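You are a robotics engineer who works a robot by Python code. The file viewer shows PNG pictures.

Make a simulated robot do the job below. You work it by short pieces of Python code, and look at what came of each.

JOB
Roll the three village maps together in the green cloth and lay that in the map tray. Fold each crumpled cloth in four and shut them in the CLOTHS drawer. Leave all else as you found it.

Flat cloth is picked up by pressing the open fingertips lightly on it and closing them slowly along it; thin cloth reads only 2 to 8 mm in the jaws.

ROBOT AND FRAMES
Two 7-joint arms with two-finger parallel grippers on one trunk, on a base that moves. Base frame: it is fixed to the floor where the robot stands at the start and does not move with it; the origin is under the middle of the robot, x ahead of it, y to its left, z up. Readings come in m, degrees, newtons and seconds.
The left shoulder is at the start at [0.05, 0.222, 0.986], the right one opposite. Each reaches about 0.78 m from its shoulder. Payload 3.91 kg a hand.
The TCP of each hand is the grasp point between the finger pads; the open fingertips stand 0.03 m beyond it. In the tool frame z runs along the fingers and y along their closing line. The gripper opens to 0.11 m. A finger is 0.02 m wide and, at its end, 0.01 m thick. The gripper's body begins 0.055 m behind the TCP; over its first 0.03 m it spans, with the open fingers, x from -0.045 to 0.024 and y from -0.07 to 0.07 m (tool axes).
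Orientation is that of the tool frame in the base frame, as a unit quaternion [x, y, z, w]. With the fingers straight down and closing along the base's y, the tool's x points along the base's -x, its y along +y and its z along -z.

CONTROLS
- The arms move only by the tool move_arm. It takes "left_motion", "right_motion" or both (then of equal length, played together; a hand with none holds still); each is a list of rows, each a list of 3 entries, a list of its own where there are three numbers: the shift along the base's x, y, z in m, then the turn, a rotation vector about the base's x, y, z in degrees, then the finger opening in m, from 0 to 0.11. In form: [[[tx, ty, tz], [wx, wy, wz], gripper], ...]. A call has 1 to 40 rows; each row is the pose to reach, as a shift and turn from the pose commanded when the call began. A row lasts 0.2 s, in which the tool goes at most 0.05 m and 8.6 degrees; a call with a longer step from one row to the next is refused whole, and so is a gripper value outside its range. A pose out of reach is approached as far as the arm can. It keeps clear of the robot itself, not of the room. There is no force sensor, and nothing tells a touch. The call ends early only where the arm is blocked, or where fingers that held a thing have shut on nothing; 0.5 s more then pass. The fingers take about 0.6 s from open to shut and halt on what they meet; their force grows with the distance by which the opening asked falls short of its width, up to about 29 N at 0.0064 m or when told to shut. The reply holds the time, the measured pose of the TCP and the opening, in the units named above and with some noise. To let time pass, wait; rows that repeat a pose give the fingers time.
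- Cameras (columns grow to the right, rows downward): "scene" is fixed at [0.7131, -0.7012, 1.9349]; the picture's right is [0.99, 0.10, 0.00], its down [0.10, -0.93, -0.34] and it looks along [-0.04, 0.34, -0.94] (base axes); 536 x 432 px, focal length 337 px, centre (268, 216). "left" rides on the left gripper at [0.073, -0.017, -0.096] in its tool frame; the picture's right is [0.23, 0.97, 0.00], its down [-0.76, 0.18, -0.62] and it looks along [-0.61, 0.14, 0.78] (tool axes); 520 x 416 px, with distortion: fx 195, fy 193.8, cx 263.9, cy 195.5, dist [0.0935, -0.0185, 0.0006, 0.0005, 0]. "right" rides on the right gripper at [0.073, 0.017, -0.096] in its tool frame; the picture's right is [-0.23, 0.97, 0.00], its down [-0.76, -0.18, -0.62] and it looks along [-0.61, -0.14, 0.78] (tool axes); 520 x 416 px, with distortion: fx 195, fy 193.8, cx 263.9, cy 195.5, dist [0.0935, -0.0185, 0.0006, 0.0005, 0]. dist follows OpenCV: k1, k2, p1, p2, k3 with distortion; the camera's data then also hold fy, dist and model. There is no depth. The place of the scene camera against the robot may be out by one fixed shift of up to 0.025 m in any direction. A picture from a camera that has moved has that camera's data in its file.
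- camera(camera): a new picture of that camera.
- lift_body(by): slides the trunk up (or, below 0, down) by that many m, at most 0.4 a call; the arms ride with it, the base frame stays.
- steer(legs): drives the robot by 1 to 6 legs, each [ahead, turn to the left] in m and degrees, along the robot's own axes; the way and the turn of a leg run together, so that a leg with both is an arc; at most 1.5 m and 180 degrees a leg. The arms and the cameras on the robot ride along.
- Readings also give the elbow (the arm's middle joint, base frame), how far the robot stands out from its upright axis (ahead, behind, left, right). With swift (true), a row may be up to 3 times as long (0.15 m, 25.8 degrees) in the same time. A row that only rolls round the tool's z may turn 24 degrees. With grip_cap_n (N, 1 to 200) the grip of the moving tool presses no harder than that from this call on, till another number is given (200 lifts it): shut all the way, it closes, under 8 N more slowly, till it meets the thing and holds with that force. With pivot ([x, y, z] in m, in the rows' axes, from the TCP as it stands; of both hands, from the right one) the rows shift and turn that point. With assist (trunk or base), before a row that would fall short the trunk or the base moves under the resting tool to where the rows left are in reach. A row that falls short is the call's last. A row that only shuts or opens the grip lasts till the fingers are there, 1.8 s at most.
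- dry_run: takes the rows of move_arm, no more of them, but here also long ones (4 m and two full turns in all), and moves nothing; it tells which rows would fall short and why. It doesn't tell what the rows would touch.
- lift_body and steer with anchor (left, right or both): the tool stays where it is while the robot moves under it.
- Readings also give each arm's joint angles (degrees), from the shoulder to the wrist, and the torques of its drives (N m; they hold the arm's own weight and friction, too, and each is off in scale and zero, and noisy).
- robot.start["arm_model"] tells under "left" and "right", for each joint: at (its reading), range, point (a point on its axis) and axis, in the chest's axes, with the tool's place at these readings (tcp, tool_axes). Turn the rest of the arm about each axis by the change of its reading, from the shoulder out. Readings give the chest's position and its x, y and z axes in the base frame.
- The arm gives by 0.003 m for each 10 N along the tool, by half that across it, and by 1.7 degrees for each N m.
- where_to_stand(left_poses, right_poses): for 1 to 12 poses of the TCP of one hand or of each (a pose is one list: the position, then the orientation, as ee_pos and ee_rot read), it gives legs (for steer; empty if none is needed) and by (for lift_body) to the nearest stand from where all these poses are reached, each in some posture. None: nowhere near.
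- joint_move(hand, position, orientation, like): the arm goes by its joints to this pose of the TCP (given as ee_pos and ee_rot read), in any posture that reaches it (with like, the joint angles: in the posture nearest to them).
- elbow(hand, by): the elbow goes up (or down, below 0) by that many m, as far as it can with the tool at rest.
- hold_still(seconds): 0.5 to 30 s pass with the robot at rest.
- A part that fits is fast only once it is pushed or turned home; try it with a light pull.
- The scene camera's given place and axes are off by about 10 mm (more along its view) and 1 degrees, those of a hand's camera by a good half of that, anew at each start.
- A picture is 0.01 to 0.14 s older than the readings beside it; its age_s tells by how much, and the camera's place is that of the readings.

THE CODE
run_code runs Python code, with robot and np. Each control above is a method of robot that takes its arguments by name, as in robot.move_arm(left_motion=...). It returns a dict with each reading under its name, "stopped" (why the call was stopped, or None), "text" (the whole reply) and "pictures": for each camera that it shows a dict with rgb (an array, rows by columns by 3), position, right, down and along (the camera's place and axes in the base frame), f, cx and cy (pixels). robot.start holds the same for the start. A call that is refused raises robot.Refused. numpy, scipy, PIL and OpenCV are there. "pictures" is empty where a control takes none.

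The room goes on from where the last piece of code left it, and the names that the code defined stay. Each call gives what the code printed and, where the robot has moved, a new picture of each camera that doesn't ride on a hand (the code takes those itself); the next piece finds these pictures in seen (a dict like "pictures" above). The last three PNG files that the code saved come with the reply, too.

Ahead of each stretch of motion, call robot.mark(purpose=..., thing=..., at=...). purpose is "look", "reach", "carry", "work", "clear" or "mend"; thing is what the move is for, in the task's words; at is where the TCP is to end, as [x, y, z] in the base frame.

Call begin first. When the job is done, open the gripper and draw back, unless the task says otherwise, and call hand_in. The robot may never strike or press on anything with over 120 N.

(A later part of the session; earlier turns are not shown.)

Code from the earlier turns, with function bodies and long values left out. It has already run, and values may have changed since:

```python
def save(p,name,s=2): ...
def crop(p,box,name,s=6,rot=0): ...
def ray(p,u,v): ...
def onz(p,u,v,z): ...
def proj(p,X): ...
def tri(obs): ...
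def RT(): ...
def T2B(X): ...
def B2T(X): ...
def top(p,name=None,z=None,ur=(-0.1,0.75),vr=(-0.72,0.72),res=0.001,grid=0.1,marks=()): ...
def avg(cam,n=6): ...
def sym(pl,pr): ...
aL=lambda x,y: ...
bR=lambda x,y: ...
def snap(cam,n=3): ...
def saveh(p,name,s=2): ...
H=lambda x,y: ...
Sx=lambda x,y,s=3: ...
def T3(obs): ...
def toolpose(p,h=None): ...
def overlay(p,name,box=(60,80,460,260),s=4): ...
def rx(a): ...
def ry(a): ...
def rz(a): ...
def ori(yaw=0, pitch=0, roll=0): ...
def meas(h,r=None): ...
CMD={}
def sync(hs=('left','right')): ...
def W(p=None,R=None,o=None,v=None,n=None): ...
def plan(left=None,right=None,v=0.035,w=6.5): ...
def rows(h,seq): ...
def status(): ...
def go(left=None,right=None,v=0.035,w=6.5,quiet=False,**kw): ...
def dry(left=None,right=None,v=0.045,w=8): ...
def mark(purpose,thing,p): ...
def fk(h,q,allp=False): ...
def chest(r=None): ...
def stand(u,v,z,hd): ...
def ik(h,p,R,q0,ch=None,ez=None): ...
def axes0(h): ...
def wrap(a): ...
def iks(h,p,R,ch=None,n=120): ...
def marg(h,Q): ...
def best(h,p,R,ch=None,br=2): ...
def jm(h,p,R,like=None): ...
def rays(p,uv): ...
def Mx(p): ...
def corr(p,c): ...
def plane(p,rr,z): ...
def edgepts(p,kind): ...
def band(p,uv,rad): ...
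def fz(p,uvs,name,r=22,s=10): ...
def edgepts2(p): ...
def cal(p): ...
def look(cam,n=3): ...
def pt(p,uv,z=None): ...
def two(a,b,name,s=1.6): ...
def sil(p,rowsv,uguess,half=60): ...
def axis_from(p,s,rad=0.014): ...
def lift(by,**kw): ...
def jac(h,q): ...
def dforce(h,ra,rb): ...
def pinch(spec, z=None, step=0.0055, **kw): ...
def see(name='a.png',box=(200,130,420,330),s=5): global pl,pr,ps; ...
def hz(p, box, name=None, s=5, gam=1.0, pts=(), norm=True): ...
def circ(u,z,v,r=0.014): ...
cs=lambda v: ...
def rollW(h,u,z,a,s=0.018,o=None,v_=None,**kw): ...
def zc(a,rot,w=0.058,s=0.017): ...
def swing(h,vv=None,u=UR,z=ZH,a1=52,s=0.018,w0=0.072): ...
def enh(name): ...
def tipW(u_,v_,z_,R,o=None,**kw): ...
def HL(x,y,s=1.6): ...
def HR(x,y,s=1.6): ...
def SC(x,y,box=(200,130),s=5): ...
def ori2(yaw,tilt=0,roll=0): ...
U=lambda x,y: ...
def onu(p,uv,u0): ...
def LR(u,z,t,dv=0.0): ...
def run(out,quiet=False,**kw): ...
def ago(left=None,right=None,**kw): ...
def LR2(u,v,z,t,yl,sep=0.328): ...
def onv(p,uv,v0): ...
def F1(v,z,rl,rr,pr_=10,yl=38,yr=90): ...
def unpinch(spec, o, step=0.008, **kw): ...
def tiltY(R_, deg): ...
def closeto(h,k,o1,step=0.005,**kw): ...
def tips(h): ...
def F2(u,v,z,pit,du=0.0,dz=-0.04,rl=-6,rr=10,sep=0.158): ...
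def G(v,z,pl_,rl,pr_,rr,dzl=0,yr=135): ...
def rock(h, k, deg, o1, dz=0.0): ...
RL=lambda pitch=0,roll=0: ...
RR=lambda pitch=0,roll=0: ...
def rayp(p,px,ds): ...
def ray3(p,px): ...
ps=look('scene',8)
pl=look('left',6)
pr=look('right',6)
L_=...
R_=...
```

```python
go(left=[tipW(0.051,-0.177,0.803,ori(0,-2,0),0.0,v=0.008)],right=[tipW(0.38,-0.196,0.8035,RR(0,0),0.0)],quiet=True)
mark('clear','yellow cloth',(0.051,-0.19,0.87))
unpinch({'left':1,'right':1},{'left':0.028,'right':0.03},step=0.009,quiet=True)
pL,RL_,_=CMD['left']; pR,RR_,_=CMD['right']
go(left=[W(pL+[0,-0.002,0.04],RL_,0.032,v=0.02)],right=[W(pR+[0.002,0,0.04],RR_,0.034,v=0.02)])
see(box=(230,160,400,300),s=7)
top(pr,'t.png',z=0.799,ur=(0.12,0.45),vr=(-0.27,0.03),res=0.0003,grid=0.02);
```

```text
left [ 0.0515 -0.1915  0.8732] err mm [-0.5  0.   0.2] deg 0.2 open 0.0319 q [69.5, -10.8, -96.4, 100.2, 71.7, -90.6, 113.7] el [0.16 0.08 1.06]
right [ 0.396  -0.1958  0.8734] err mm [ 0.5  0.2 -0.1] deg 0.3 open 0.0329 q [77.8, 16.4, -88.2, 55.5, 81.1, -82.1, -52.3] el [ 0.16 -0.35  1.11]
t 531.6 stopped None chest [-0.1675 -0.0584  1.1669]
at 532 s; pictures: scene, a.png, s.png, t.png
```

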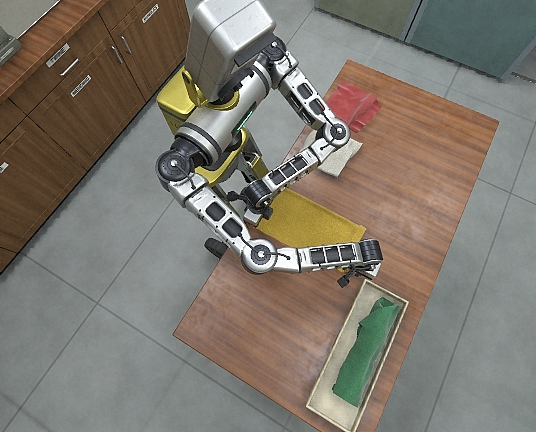

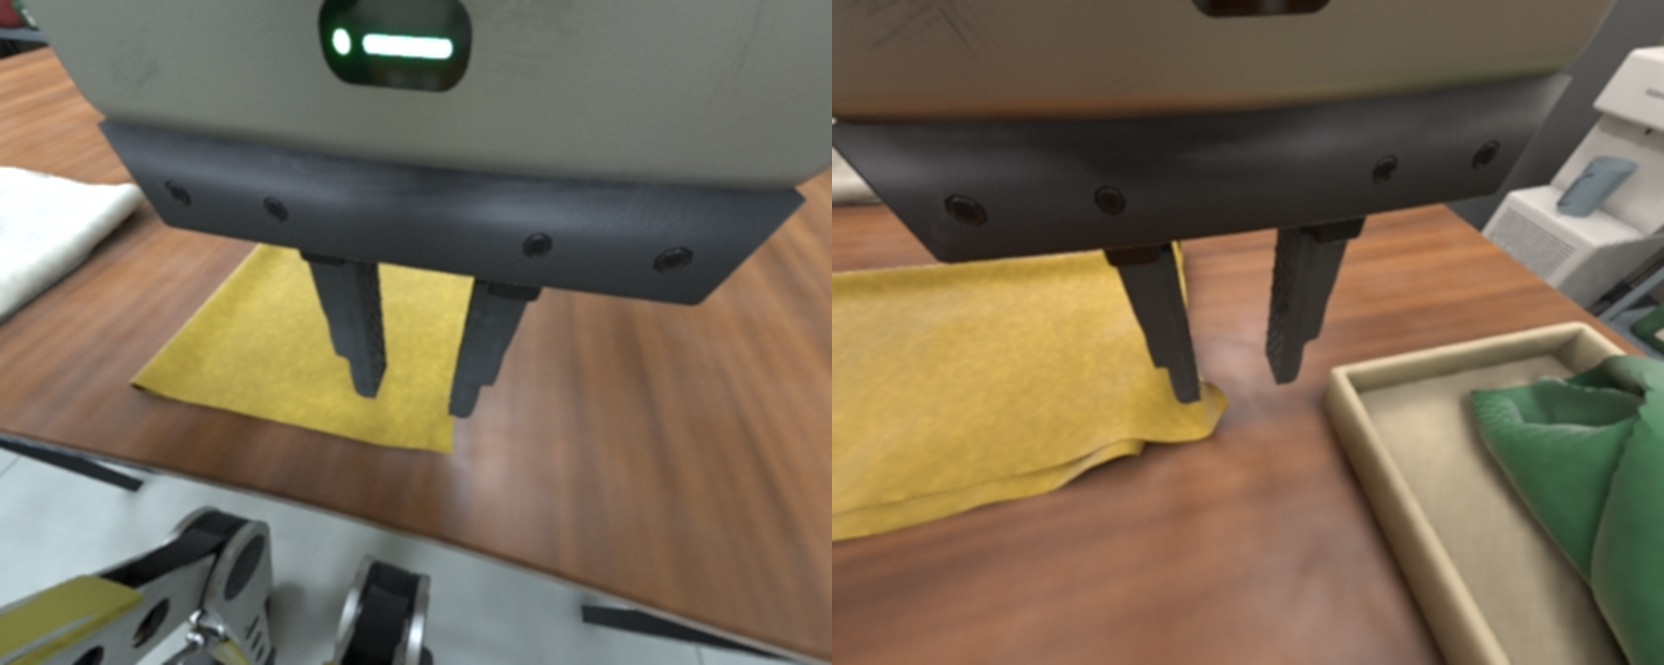

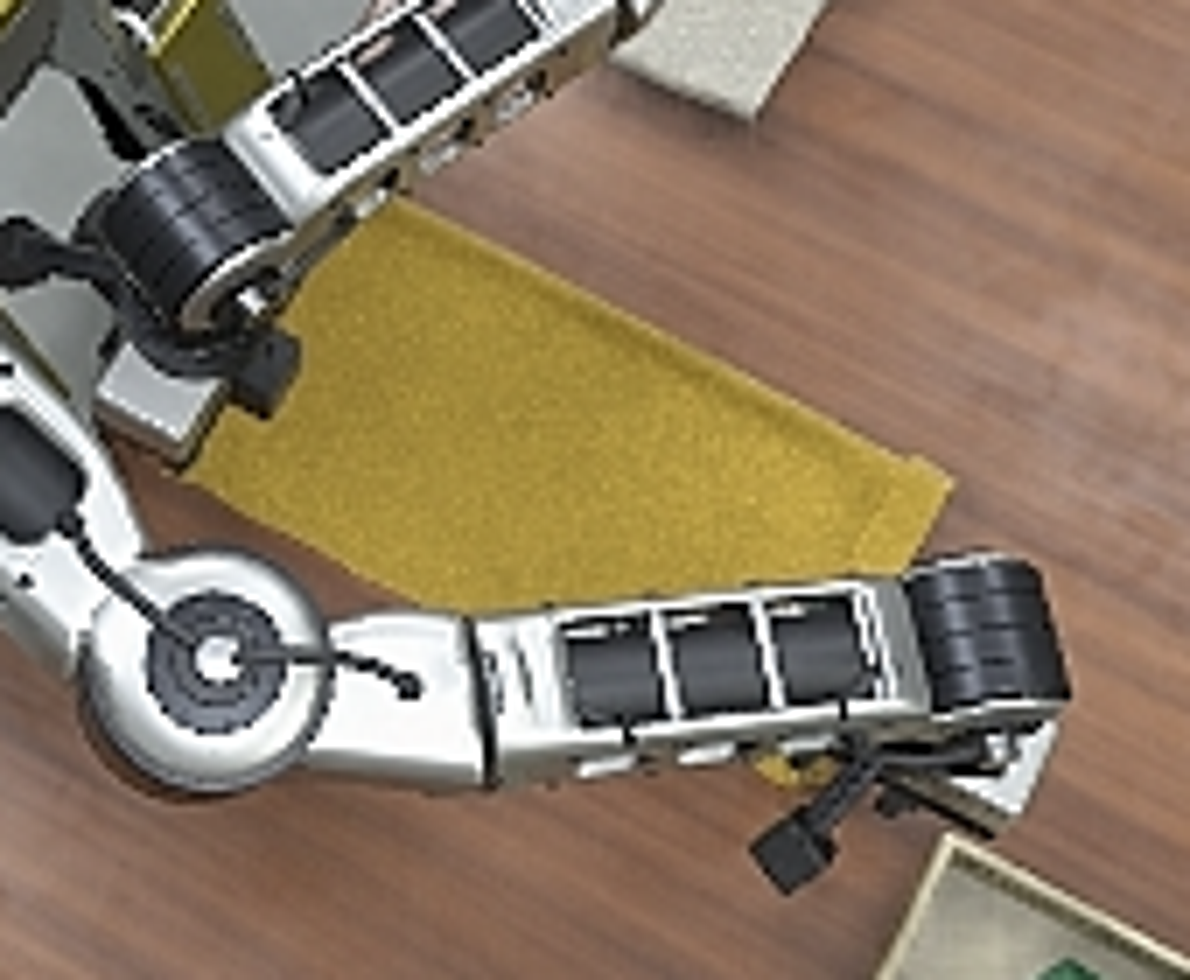

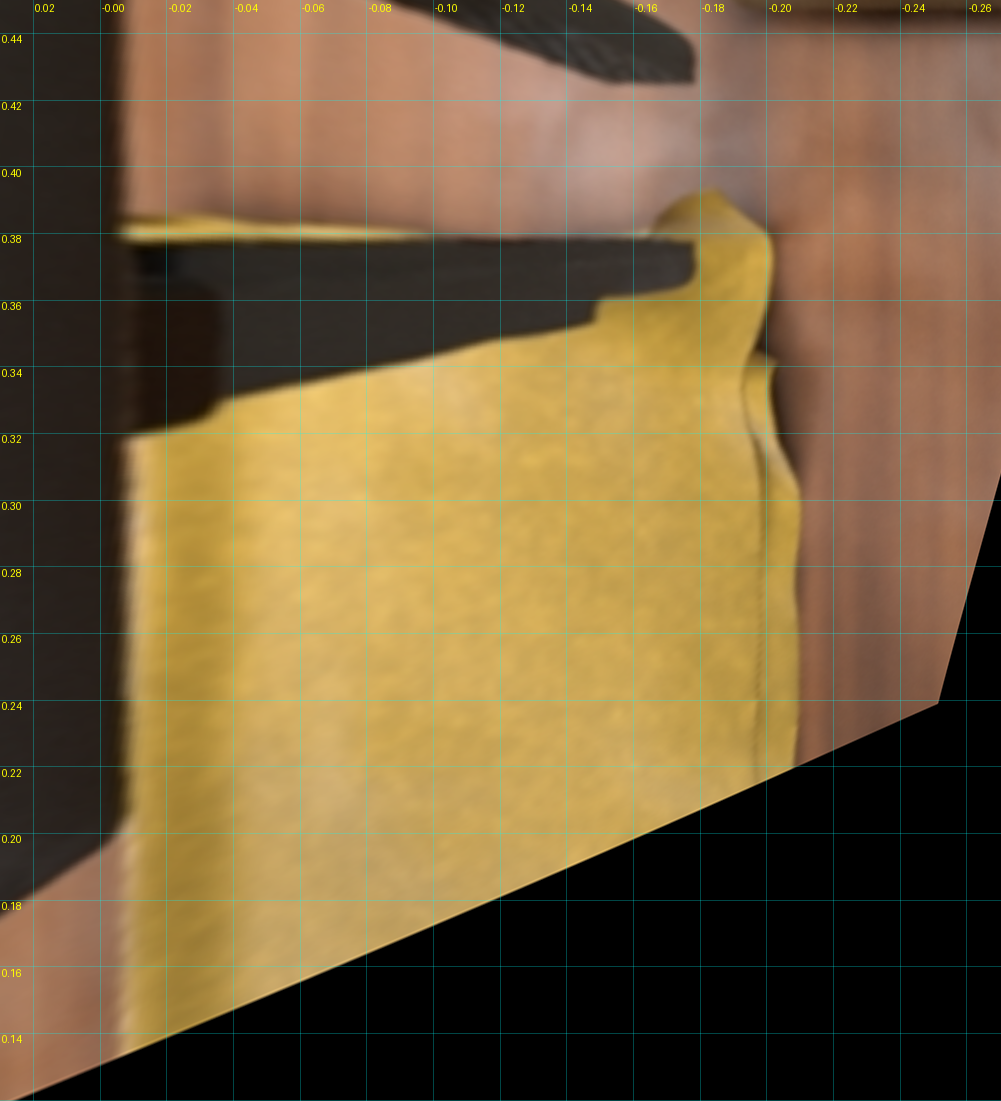

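```python
mark('reach','yellow cloth middle',(0.221,-0.198,0.83))
Rl=ori(-90); Rr=ori(89,0,3)
ago(left=[tipW(0.09,-0.12,0.865,ori(-35),0.045),tipW(0.19,-0.04,0.855,ori(-82),0.056),tipW(0.222,-0.028,0.83,Rl,0.056)],
    right=[tipW(0.36,-0.2,0.855,ori(90),0.045),tipW(0.26,-0.2,0.85,Rr,0.056),tipW(0.221,-0.199,0.824,Rr,0.056)],w=7.5)
see(box=None)
top(pl,'t.png',z=0.803,ur=(0.12,0.32),vr=(-0.14,0.03),res=0.0002,grid=0.01);
top(pr,'t2.png',z=0.799,ur=(0.12,0.32),vr=(-0.25,-0.08),res=0.0002,grid=0.01);
```

```text
13 rows; every row is in reach
left [ 0.2216 -0.0275  0.8601] err mm [-0.4  0.5  0.1] deg 0.2 open 0.0550 q [81.0, 22.0, -101.8, 101.6, 78.7, -77.2, -6.7] el [0.17 0.25 1.12]
right [ 0.2208 -0.2002  0.8544] err mm [-0.2  0.4  0.4] deg 0.3 open 0.0550 q [72.7, 40.5, -93.0, 108.9, 73.8, -78.4, -20.7] el [ 0.1  -0.47  1.1 ]
t 534.7 stopped None chest [-0.1676 -0.0583  1.1672]
at 535 s; pictures: scene, a.png, t.png, t2.png
```

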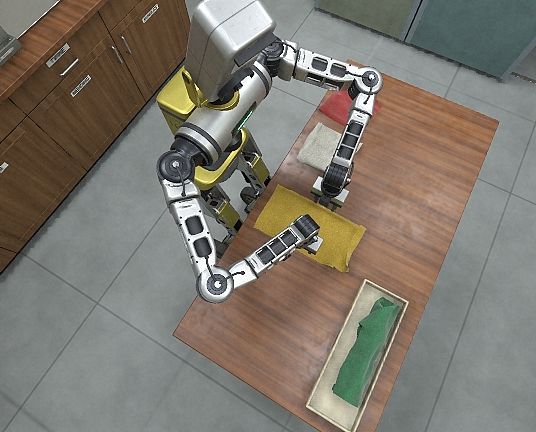

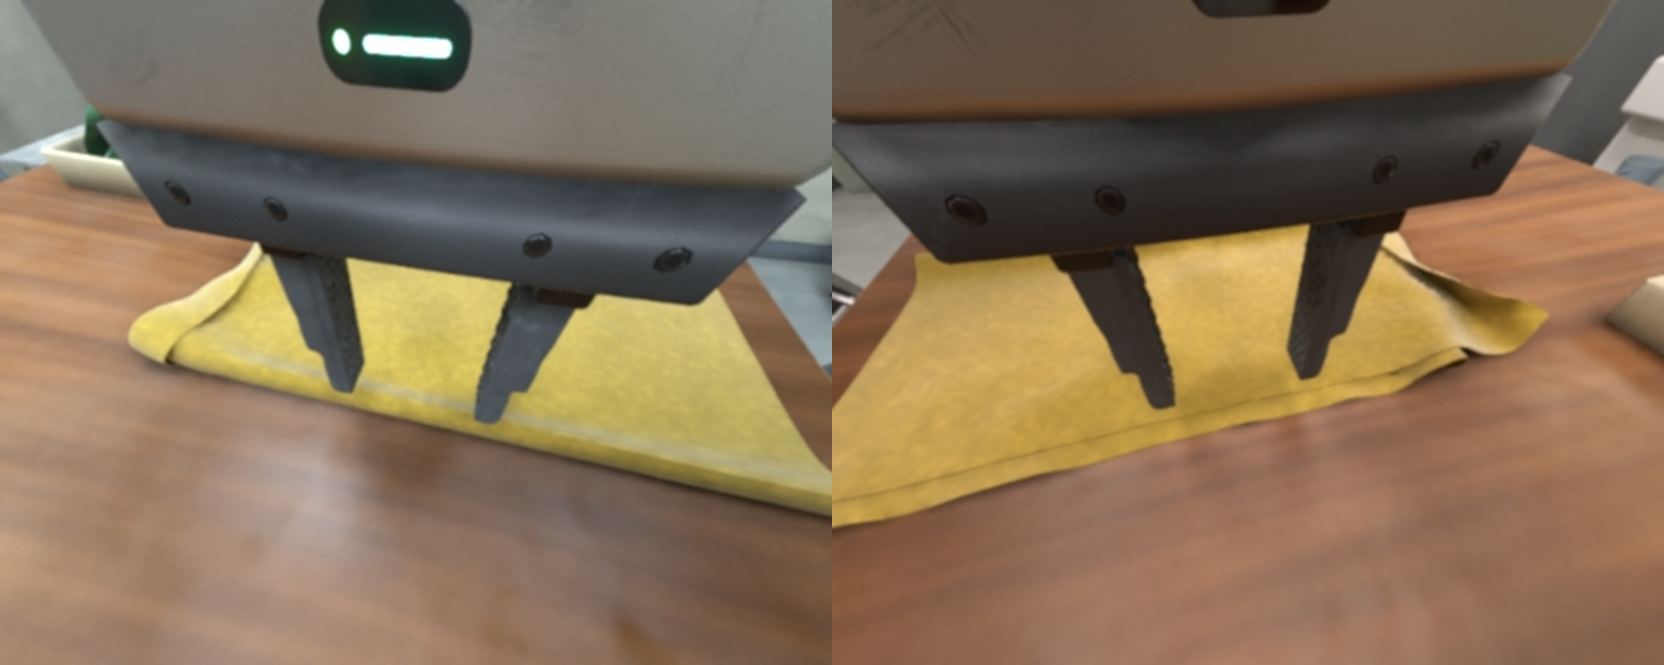

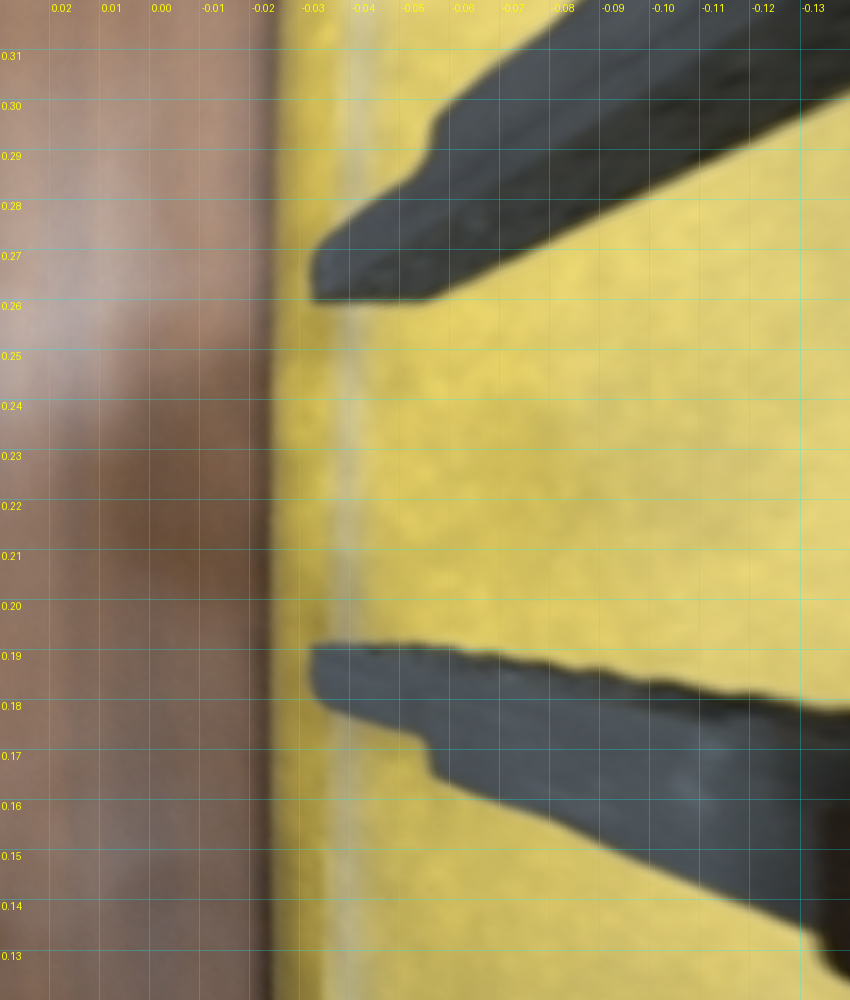

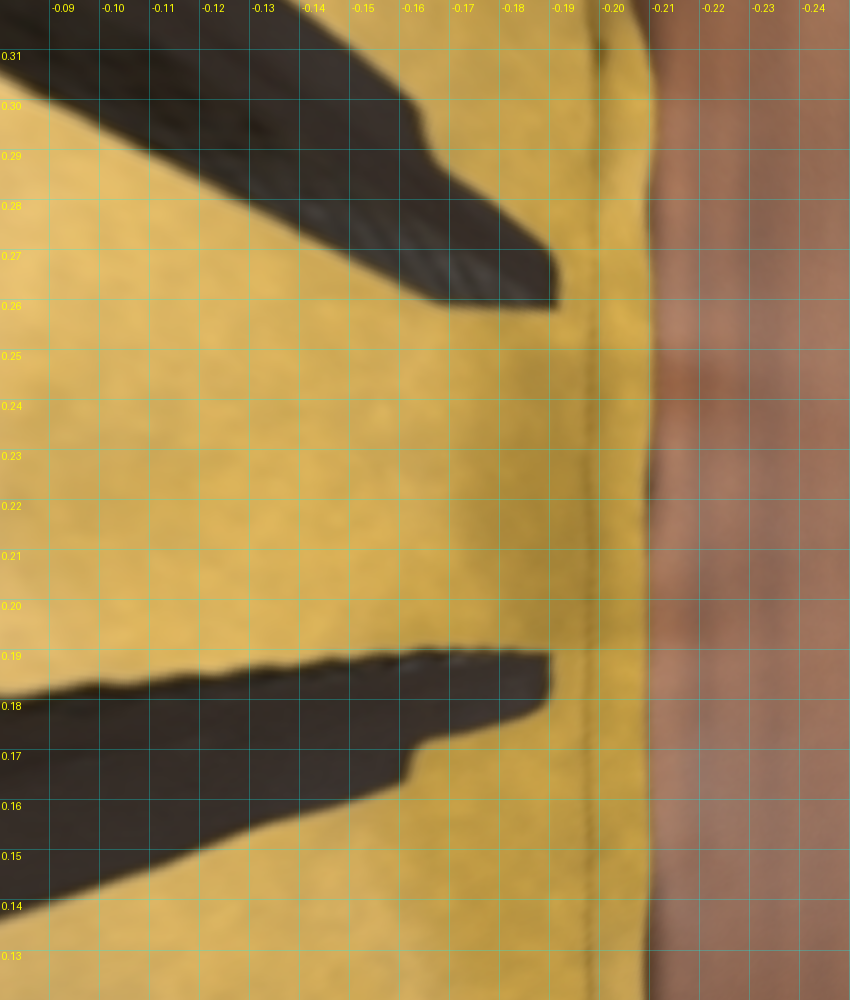

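```python
go(left=[tipW(0.217,-0.032,0.8003,Rl,0.056,v=0.01)],right=[tipW(0.22,-0.1995,0.8,Rr,0.056,v=0.01)],quiet=True)
tips('left');tips('right')
pinch({'left':0,'right':0},step=0.005)
see(box=None)
hz(pr,(170,190,350,310),'z.png',s=6,gam=1.2);
```

```text
left tilt deg (+y finger lower) -0.06 tilt x -0.10 +y tip [ 0.2482 -0.0317  0.8016] -y tip [ 0.1852 -0.0319  0.8016]
right tilt deg (+y finger lower) -0.09 tilt x 2.80 +y tip [ 0.1889 -0.1987  0.8017] -y tip [ 0.2519 -0.1998  0.8016]
left [ 0.2163 -0.0327  0.8323] err mm [-0.7 -0.7  2. ] deg 0.5 open 0.0024 q [77.7, 20.9, -103.3, 100.1, 75.0, -74.5, -6.1] el [0.17 0.24 1.1 ]
right [ 0.2204 -0.2003  0.8317] err mm [0.4 0.8 1.7] deg 0.1 open 0.0086 q [70.1, 39.9, -93.9, 107.0, 71.3, -76.0, -21.3] el [ 0.1  -0.46  1.08]
t 540.3 stopped None chest [-0.1678 -0.0584  1.1671]
at 540 s; pictures: scene, a.png, z.png
```

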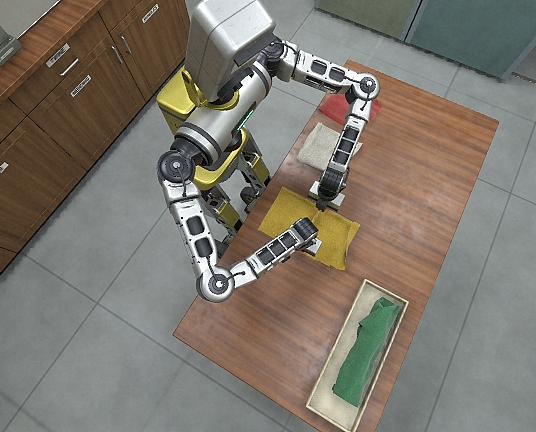

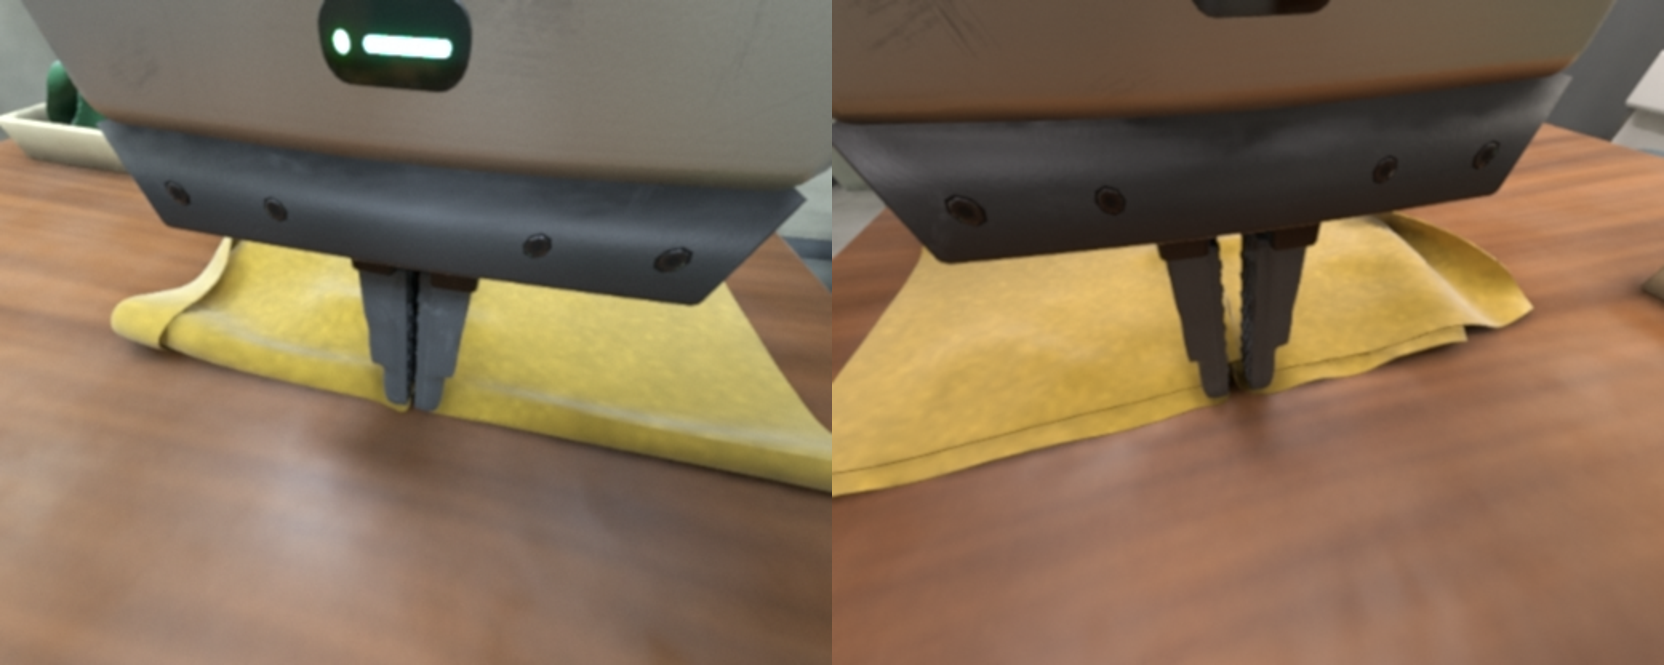

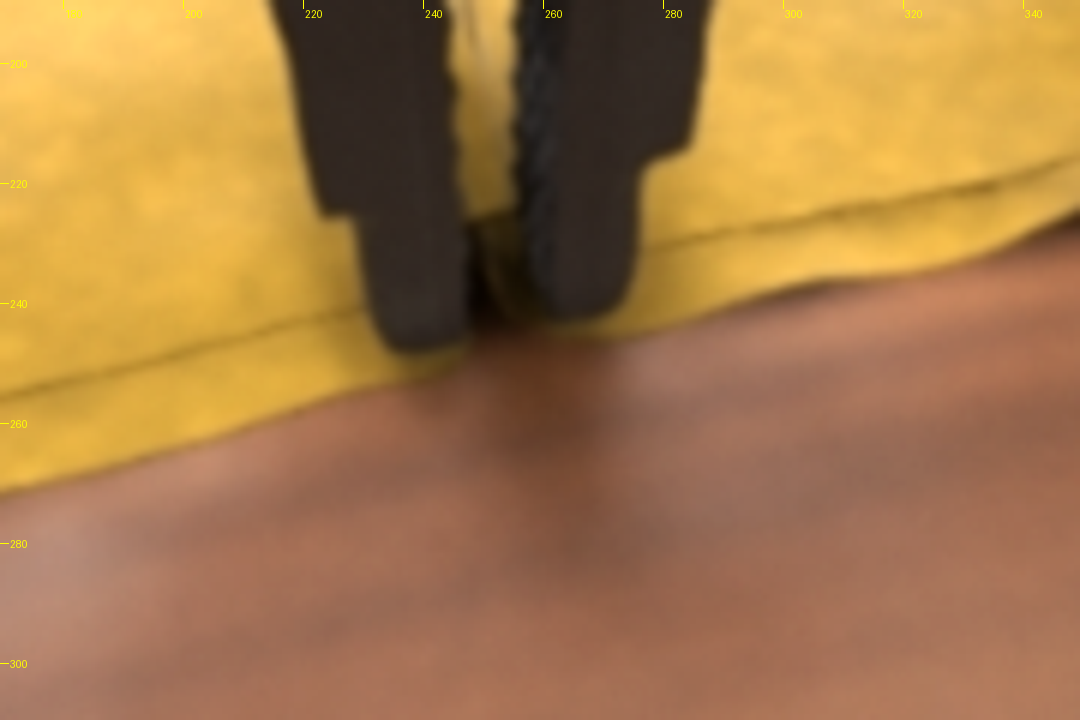

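```python
p,R_,o=CMD['right']
run({'right':[(p,R_,0.0),(p,R_,0.0)]})
pl=look('left',4); pr=look('right',4)
hz(pr,(200,190,320,280),'z.png',s=8,gam=0.8); hz(pl,(200,200,320,290),'z2.png',s=8,gam=0.8);
```

```text
left [ 0.2163 -0.0327  0.8323] err mm [-0.7 -0.7  2. ] deg 0.5 open 0.0024 q [77.7, 20.9, -103.3, 100.1, 75.0, -74.5, -6.1] el [0.17 0.24 1.1 ]
right [ 0.2203 -0.2002  0.8317] err mm [0.3 0.9 1.7] deg 0.1 open 0.0086 q [70.1, 39.9, -93.9, 107.0, 71.3, -76.0, -21.3] el [ 0.1  -0.46  1.08]
t 540.8 stopped None chest [-0.1678 -0.0584  1.1671]
at 541 s; pictures: scene, z.png, z2.png
```

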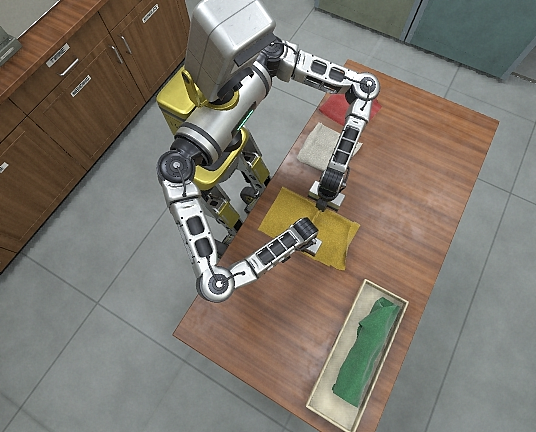

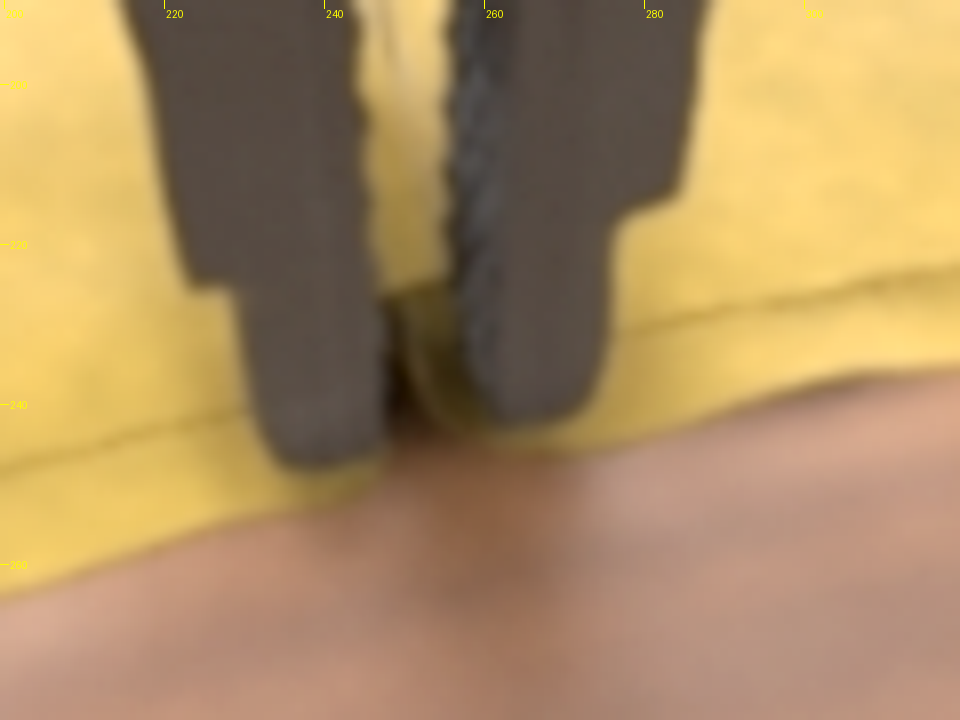

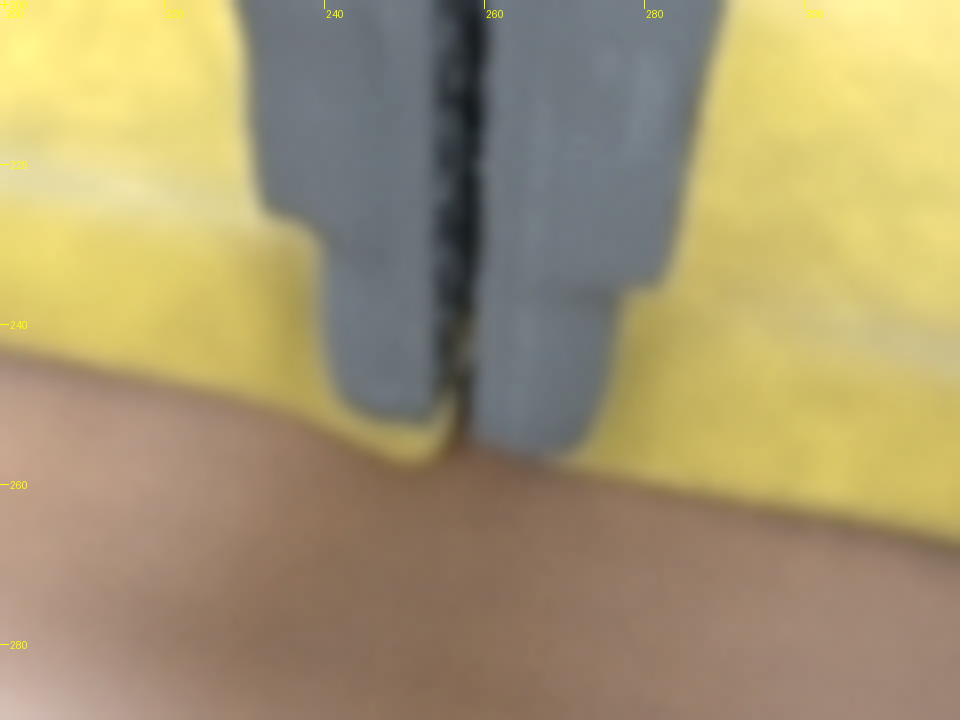

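```python
mark('work','yellow cloth',(0.22,-0.2,0.93))
ago(left=[tipW(0.217,-0.032,0.825,Rl,0.0,v=0.012),tipW(0.219,-0.031,0.89,Rl,0.0,v=0.022)],right=[tipW(0.22,-0.1995,0.825,Rr,0.0),tipW(0.22,-0.2,0.89,Rr,0.0)])
see(box=None)
```

```text
6 rows; every row is in reach
left [ 0.2176 -0.0309  0.9212] err mm [-1.4  0.1  1.2] deg 0.4 open 0.0024 q [86.8, 23.1, -97.1, 105.9, 84.8, -82.5, -5.2] el [0.17 0.25 1.15]
right [ 0.2203 -0.2016  0.9203] err mm [ 0.3 -0.   0.3] deg 0.1 open 0.0086 q [78.3, 42.1, -87.4, 113.1, 81.1, -85.9, -19.9] el [ 0.1  -0.47  1.12]
t 542.4 stopped None chest [-0.1676 -0.0584  1.1672]
at 543 s; pictures: scene, a.png
```

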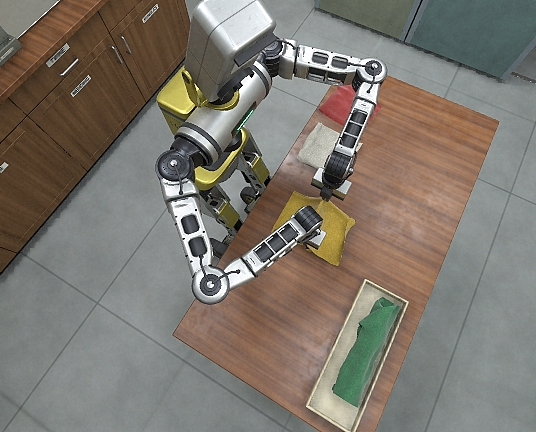

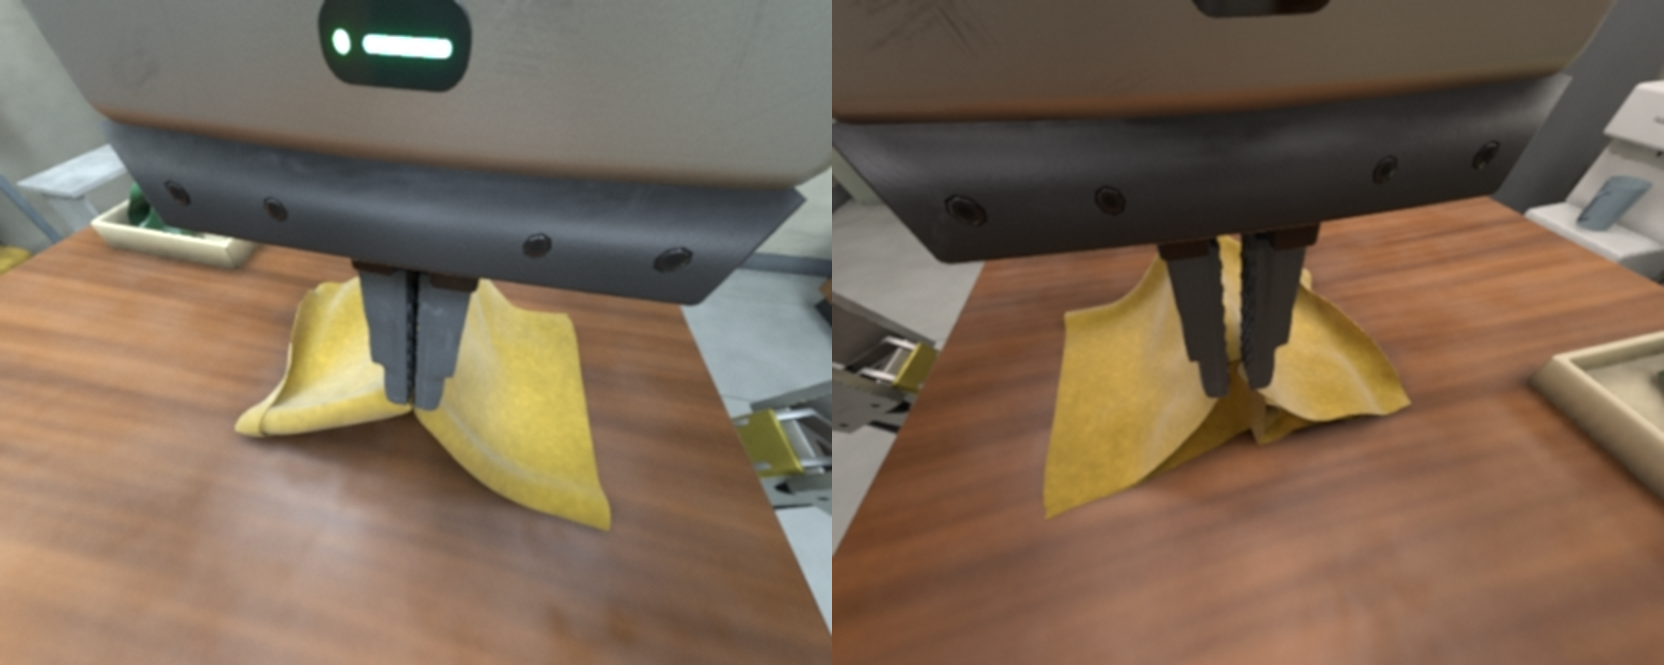

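```python
pr=look('right',8); hz(pr,(180,200,380,320),'z.png',s=7,gam=0.6)
ps=look('scene',8); hz(ps,(265,180,370,280),'z3.png',s=10,gam=0.9);
```

```text
at 543 s; pictures: z.png, z3.png
```

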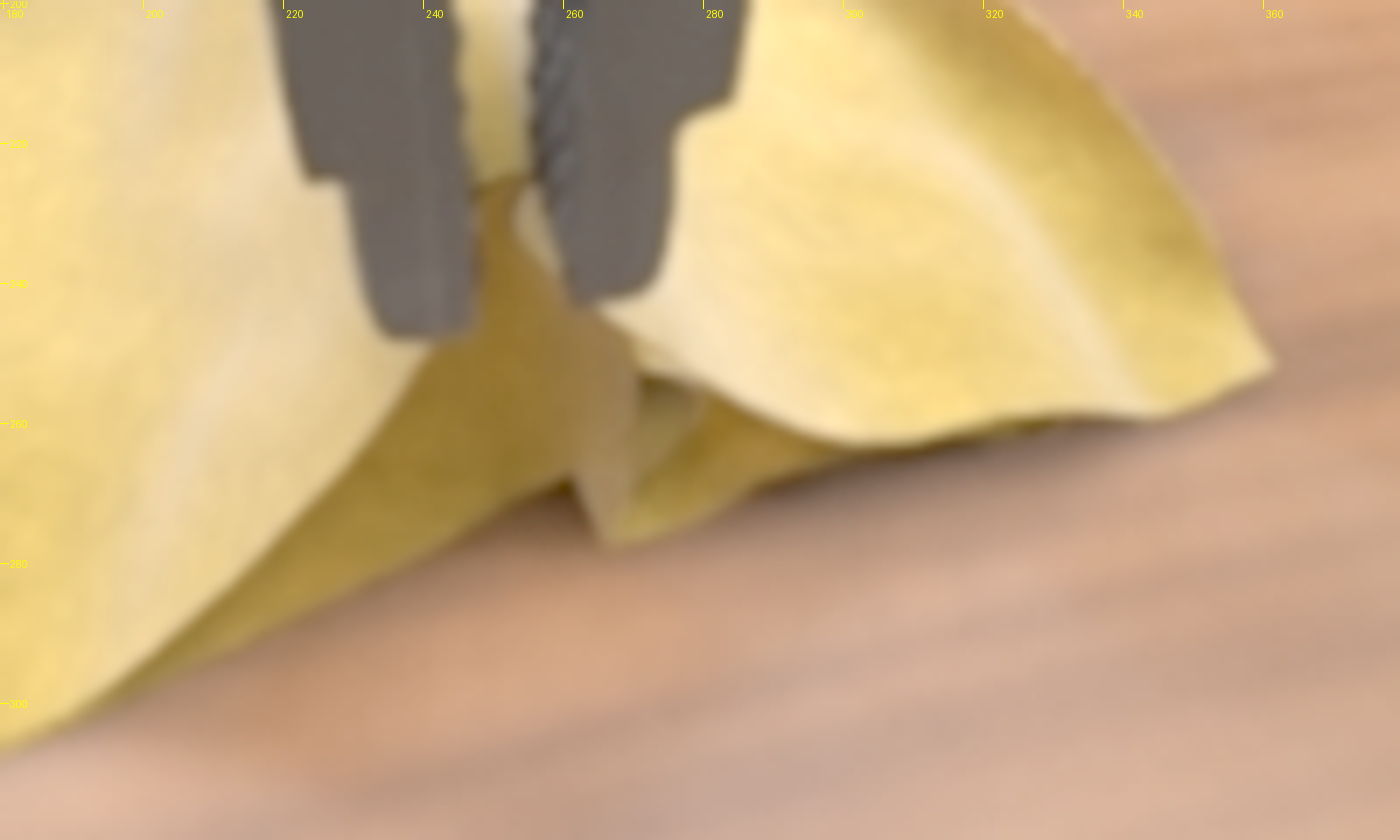

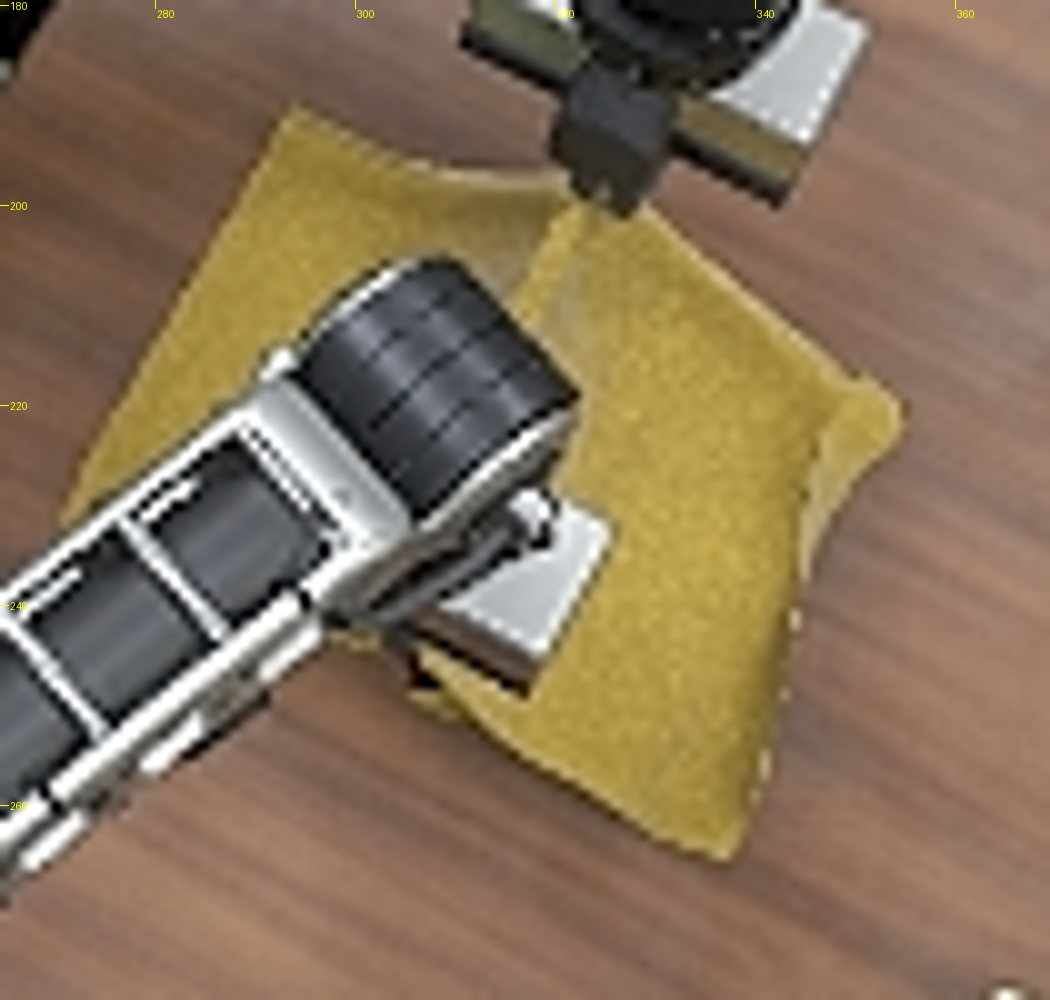

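```python
mark('mend','yellow cloth',(0.22,-0.2,0.84))
ago(left=[tipW(0.217,-0.032,0.806,Rl,0.0,v=0.012)],right=[tipW(0.22,-0.2,0.812,Rr,0.0)])
see(box=(230,160,400,300),s=7)
hz(pr,(130,180,400,330),'z.png',s=5,gam=0.7);
```

```text
8 rows; every row is in reach
left [ 0.216  -0.033   0.8391] err mm [-1.  -1.   3.1] deg 0.5 open 0.0024 q [78.0, 21.1, -102.4, 100.7, 75.4, -75.6, -6.0] el [0.17 0.24 1.1 ]
right [ 0.2198 -0.2014  0.8419] err mm [-0.2  0.2 -0.1] deg 0.1 open 0.0086 q [71.0, 40.3, -93.2, 108.0, 72.4, -77.3, -21.2] el [ 0.1  -0.47  1.09]
t 544.4 stopped None chest [-0.168  -0.0586  1.167 ]
at 544 s; pictures: scene, a.png, s.png, z.png
```

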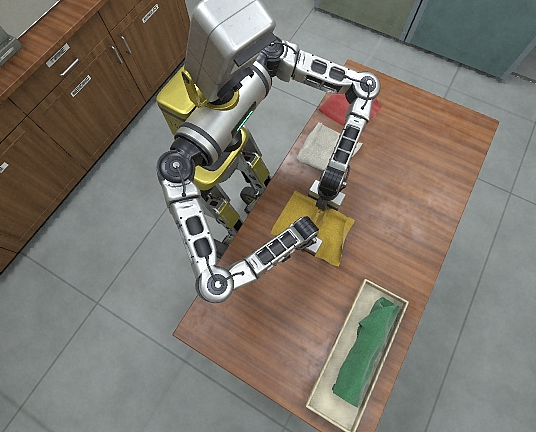

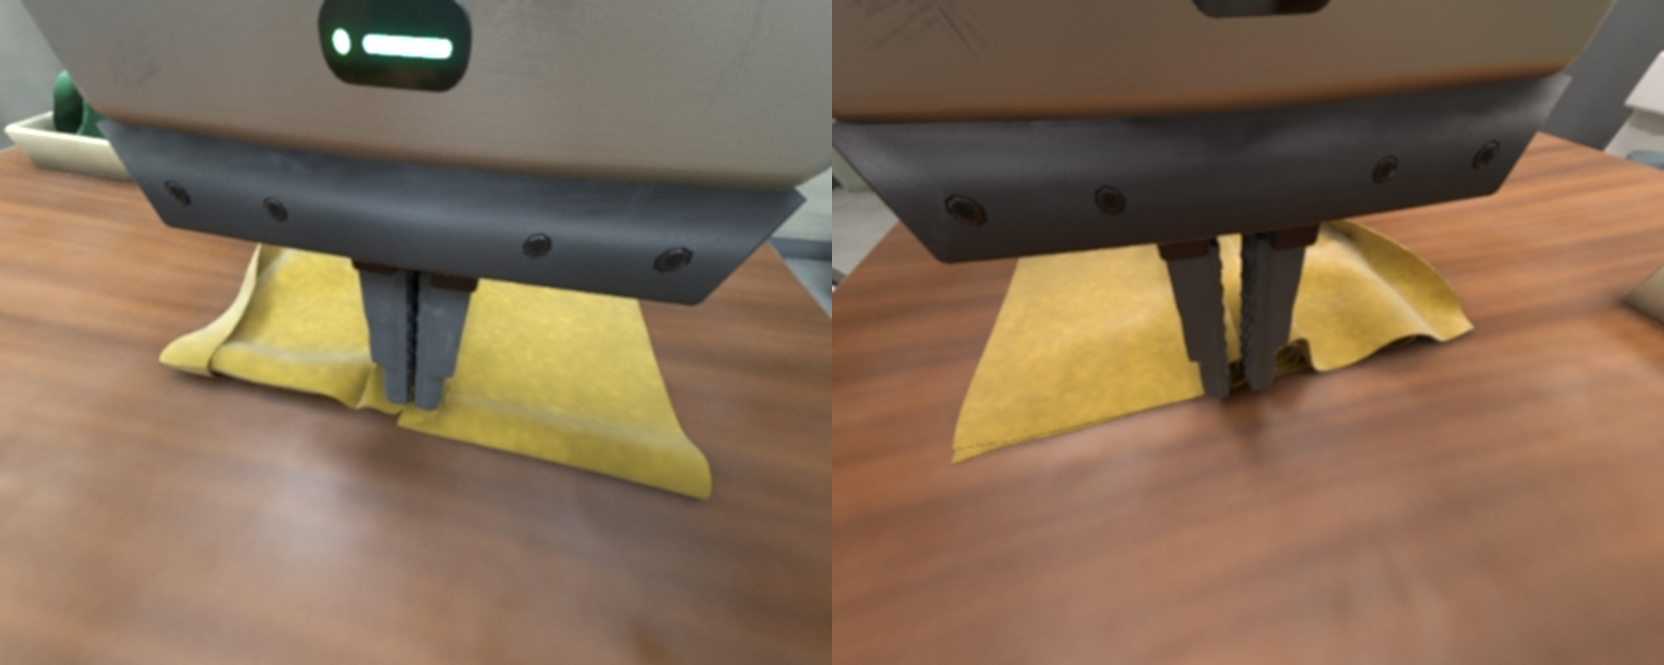

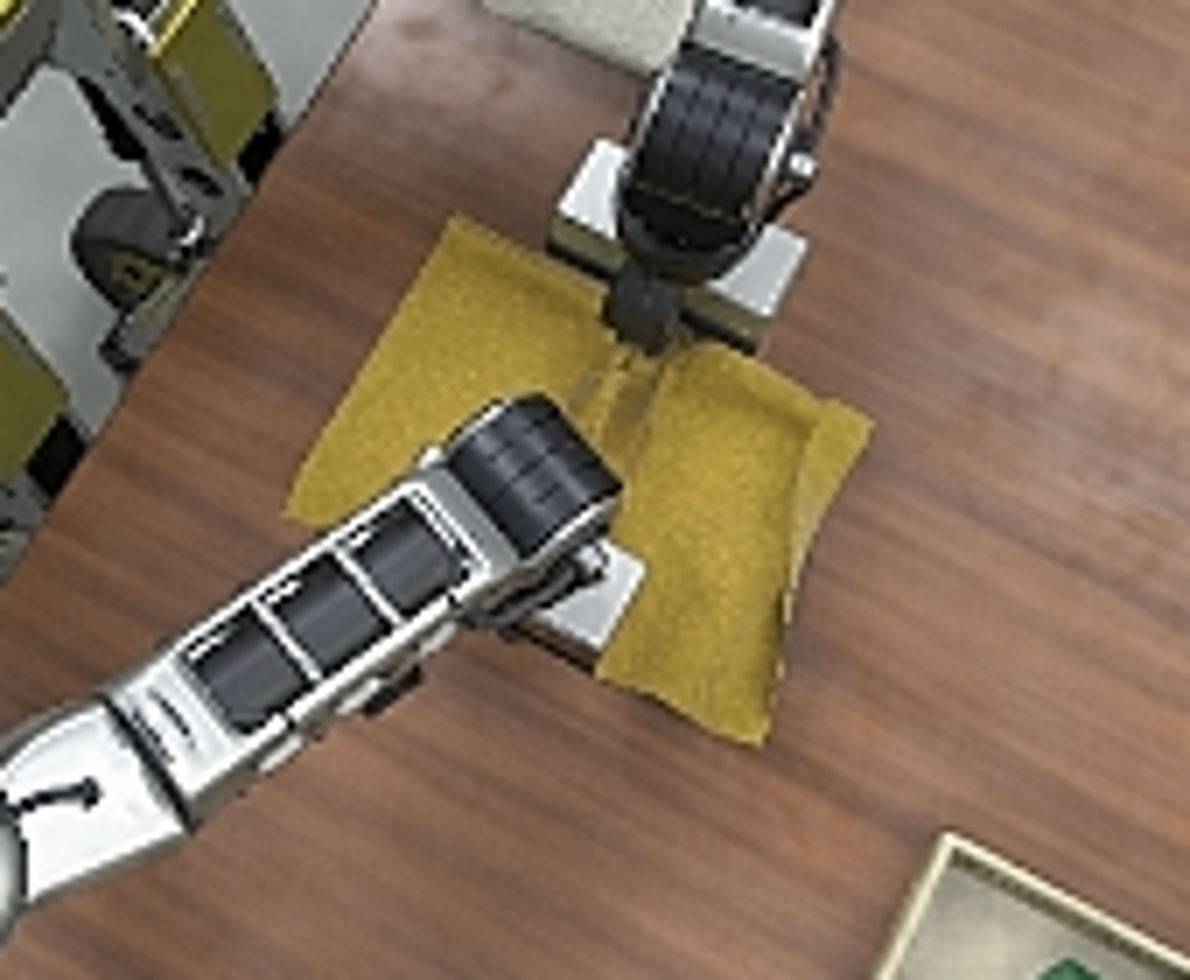

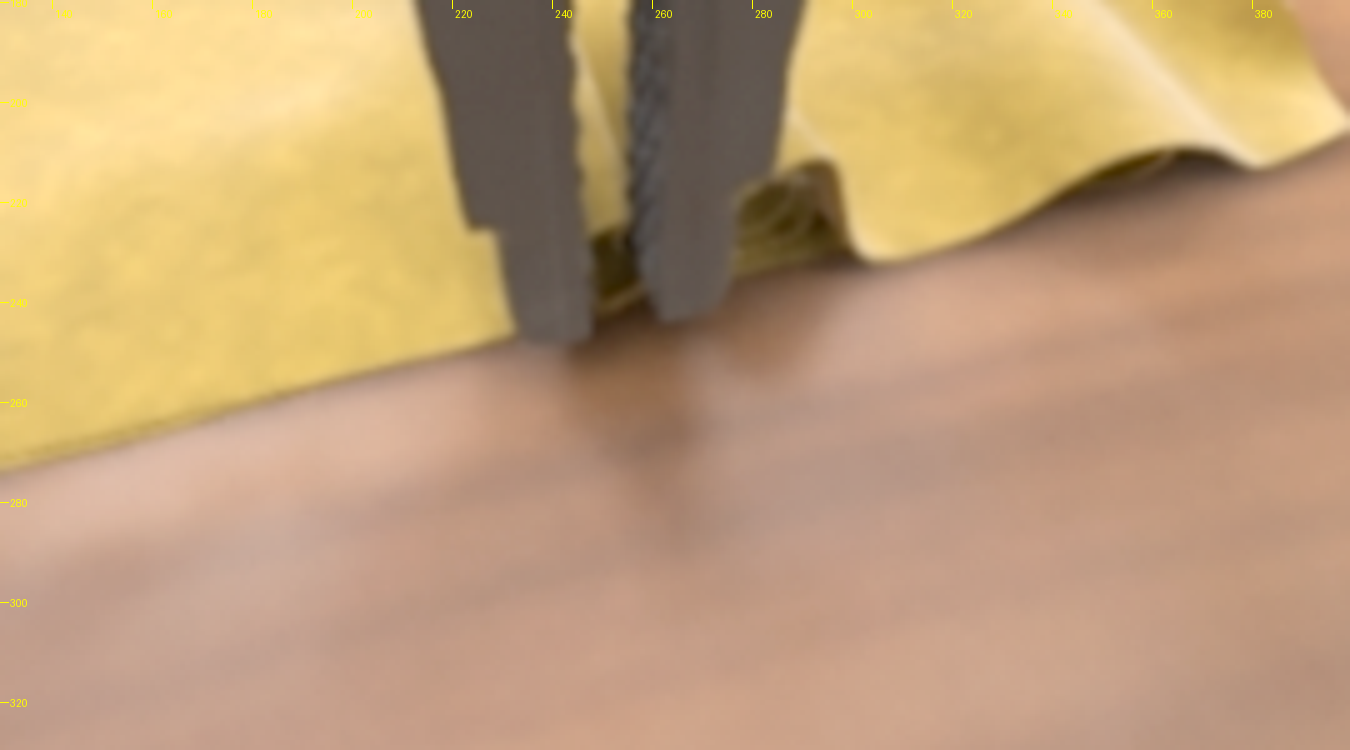

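```python
mark('mend','yellow cloth',(0.30,-0.14,0.832))
pL,RL_,_=CMD['left']; pR,RR_,_=CMD['right']
run({'left':[(pL+[0,0,0.003],RL_,a) for a in (0.014,0.026,0.03)],'right':[(pR,RR_,a) for a in (0.014,0.026,0.03)]},quiet=True)
ago(left=[tipW(0.215,-0.032,0.85,Rl,0.03,v=0.02),tipW(0.14,-0.05,0.862,Rl,0.03),tipW(0.122,-0.12,0.85,Rl,0.026),tipW(0.125,-0.135,0.822,Rl,0.026)],
    right=[tipW(0.222,-0.2,0.855,Rr,0.03),tipW(0.295,-0.19,0.866,ori(90),0.03),tipW(0.302,-0.15,0.855,ori(90),0.026),tipW(0.297,-0.14,0.83,ori(90),0.026)])
see(box=(230,160,400,300),s=7)
top(pr,'t.png',z=0.802,ur=(0.06,0.42),vr=(-0.25,0.0),res=0.0003,grid=0.02);
```

```text
8 rows; every row is in reach
left [ 0.1236 -0.1354  0.8522] err mm [-1.4 -0.4  0.2] deg 0.2 open 0.0274 q [77.6, 1.5, -103.1, 102.2, 74.7, -79.9, 15.1] el [0.18 0.14 1.1 ]
right [ 0.2972 -0.1398  0.8596] err mm [ 0.2  0.2 -0.4] deg 0.2 open 0.0266 q [75.6, 21.9, -91.9, 84.7, 77.2, -81.7, -27.9] el [ 0.15 -0.38  1.1 ]
t 556.8 stopped None chest [-0.1676 -0.0583  1.1667]
at 557 s; pictures: scene, a.png, s.png, t.png
```

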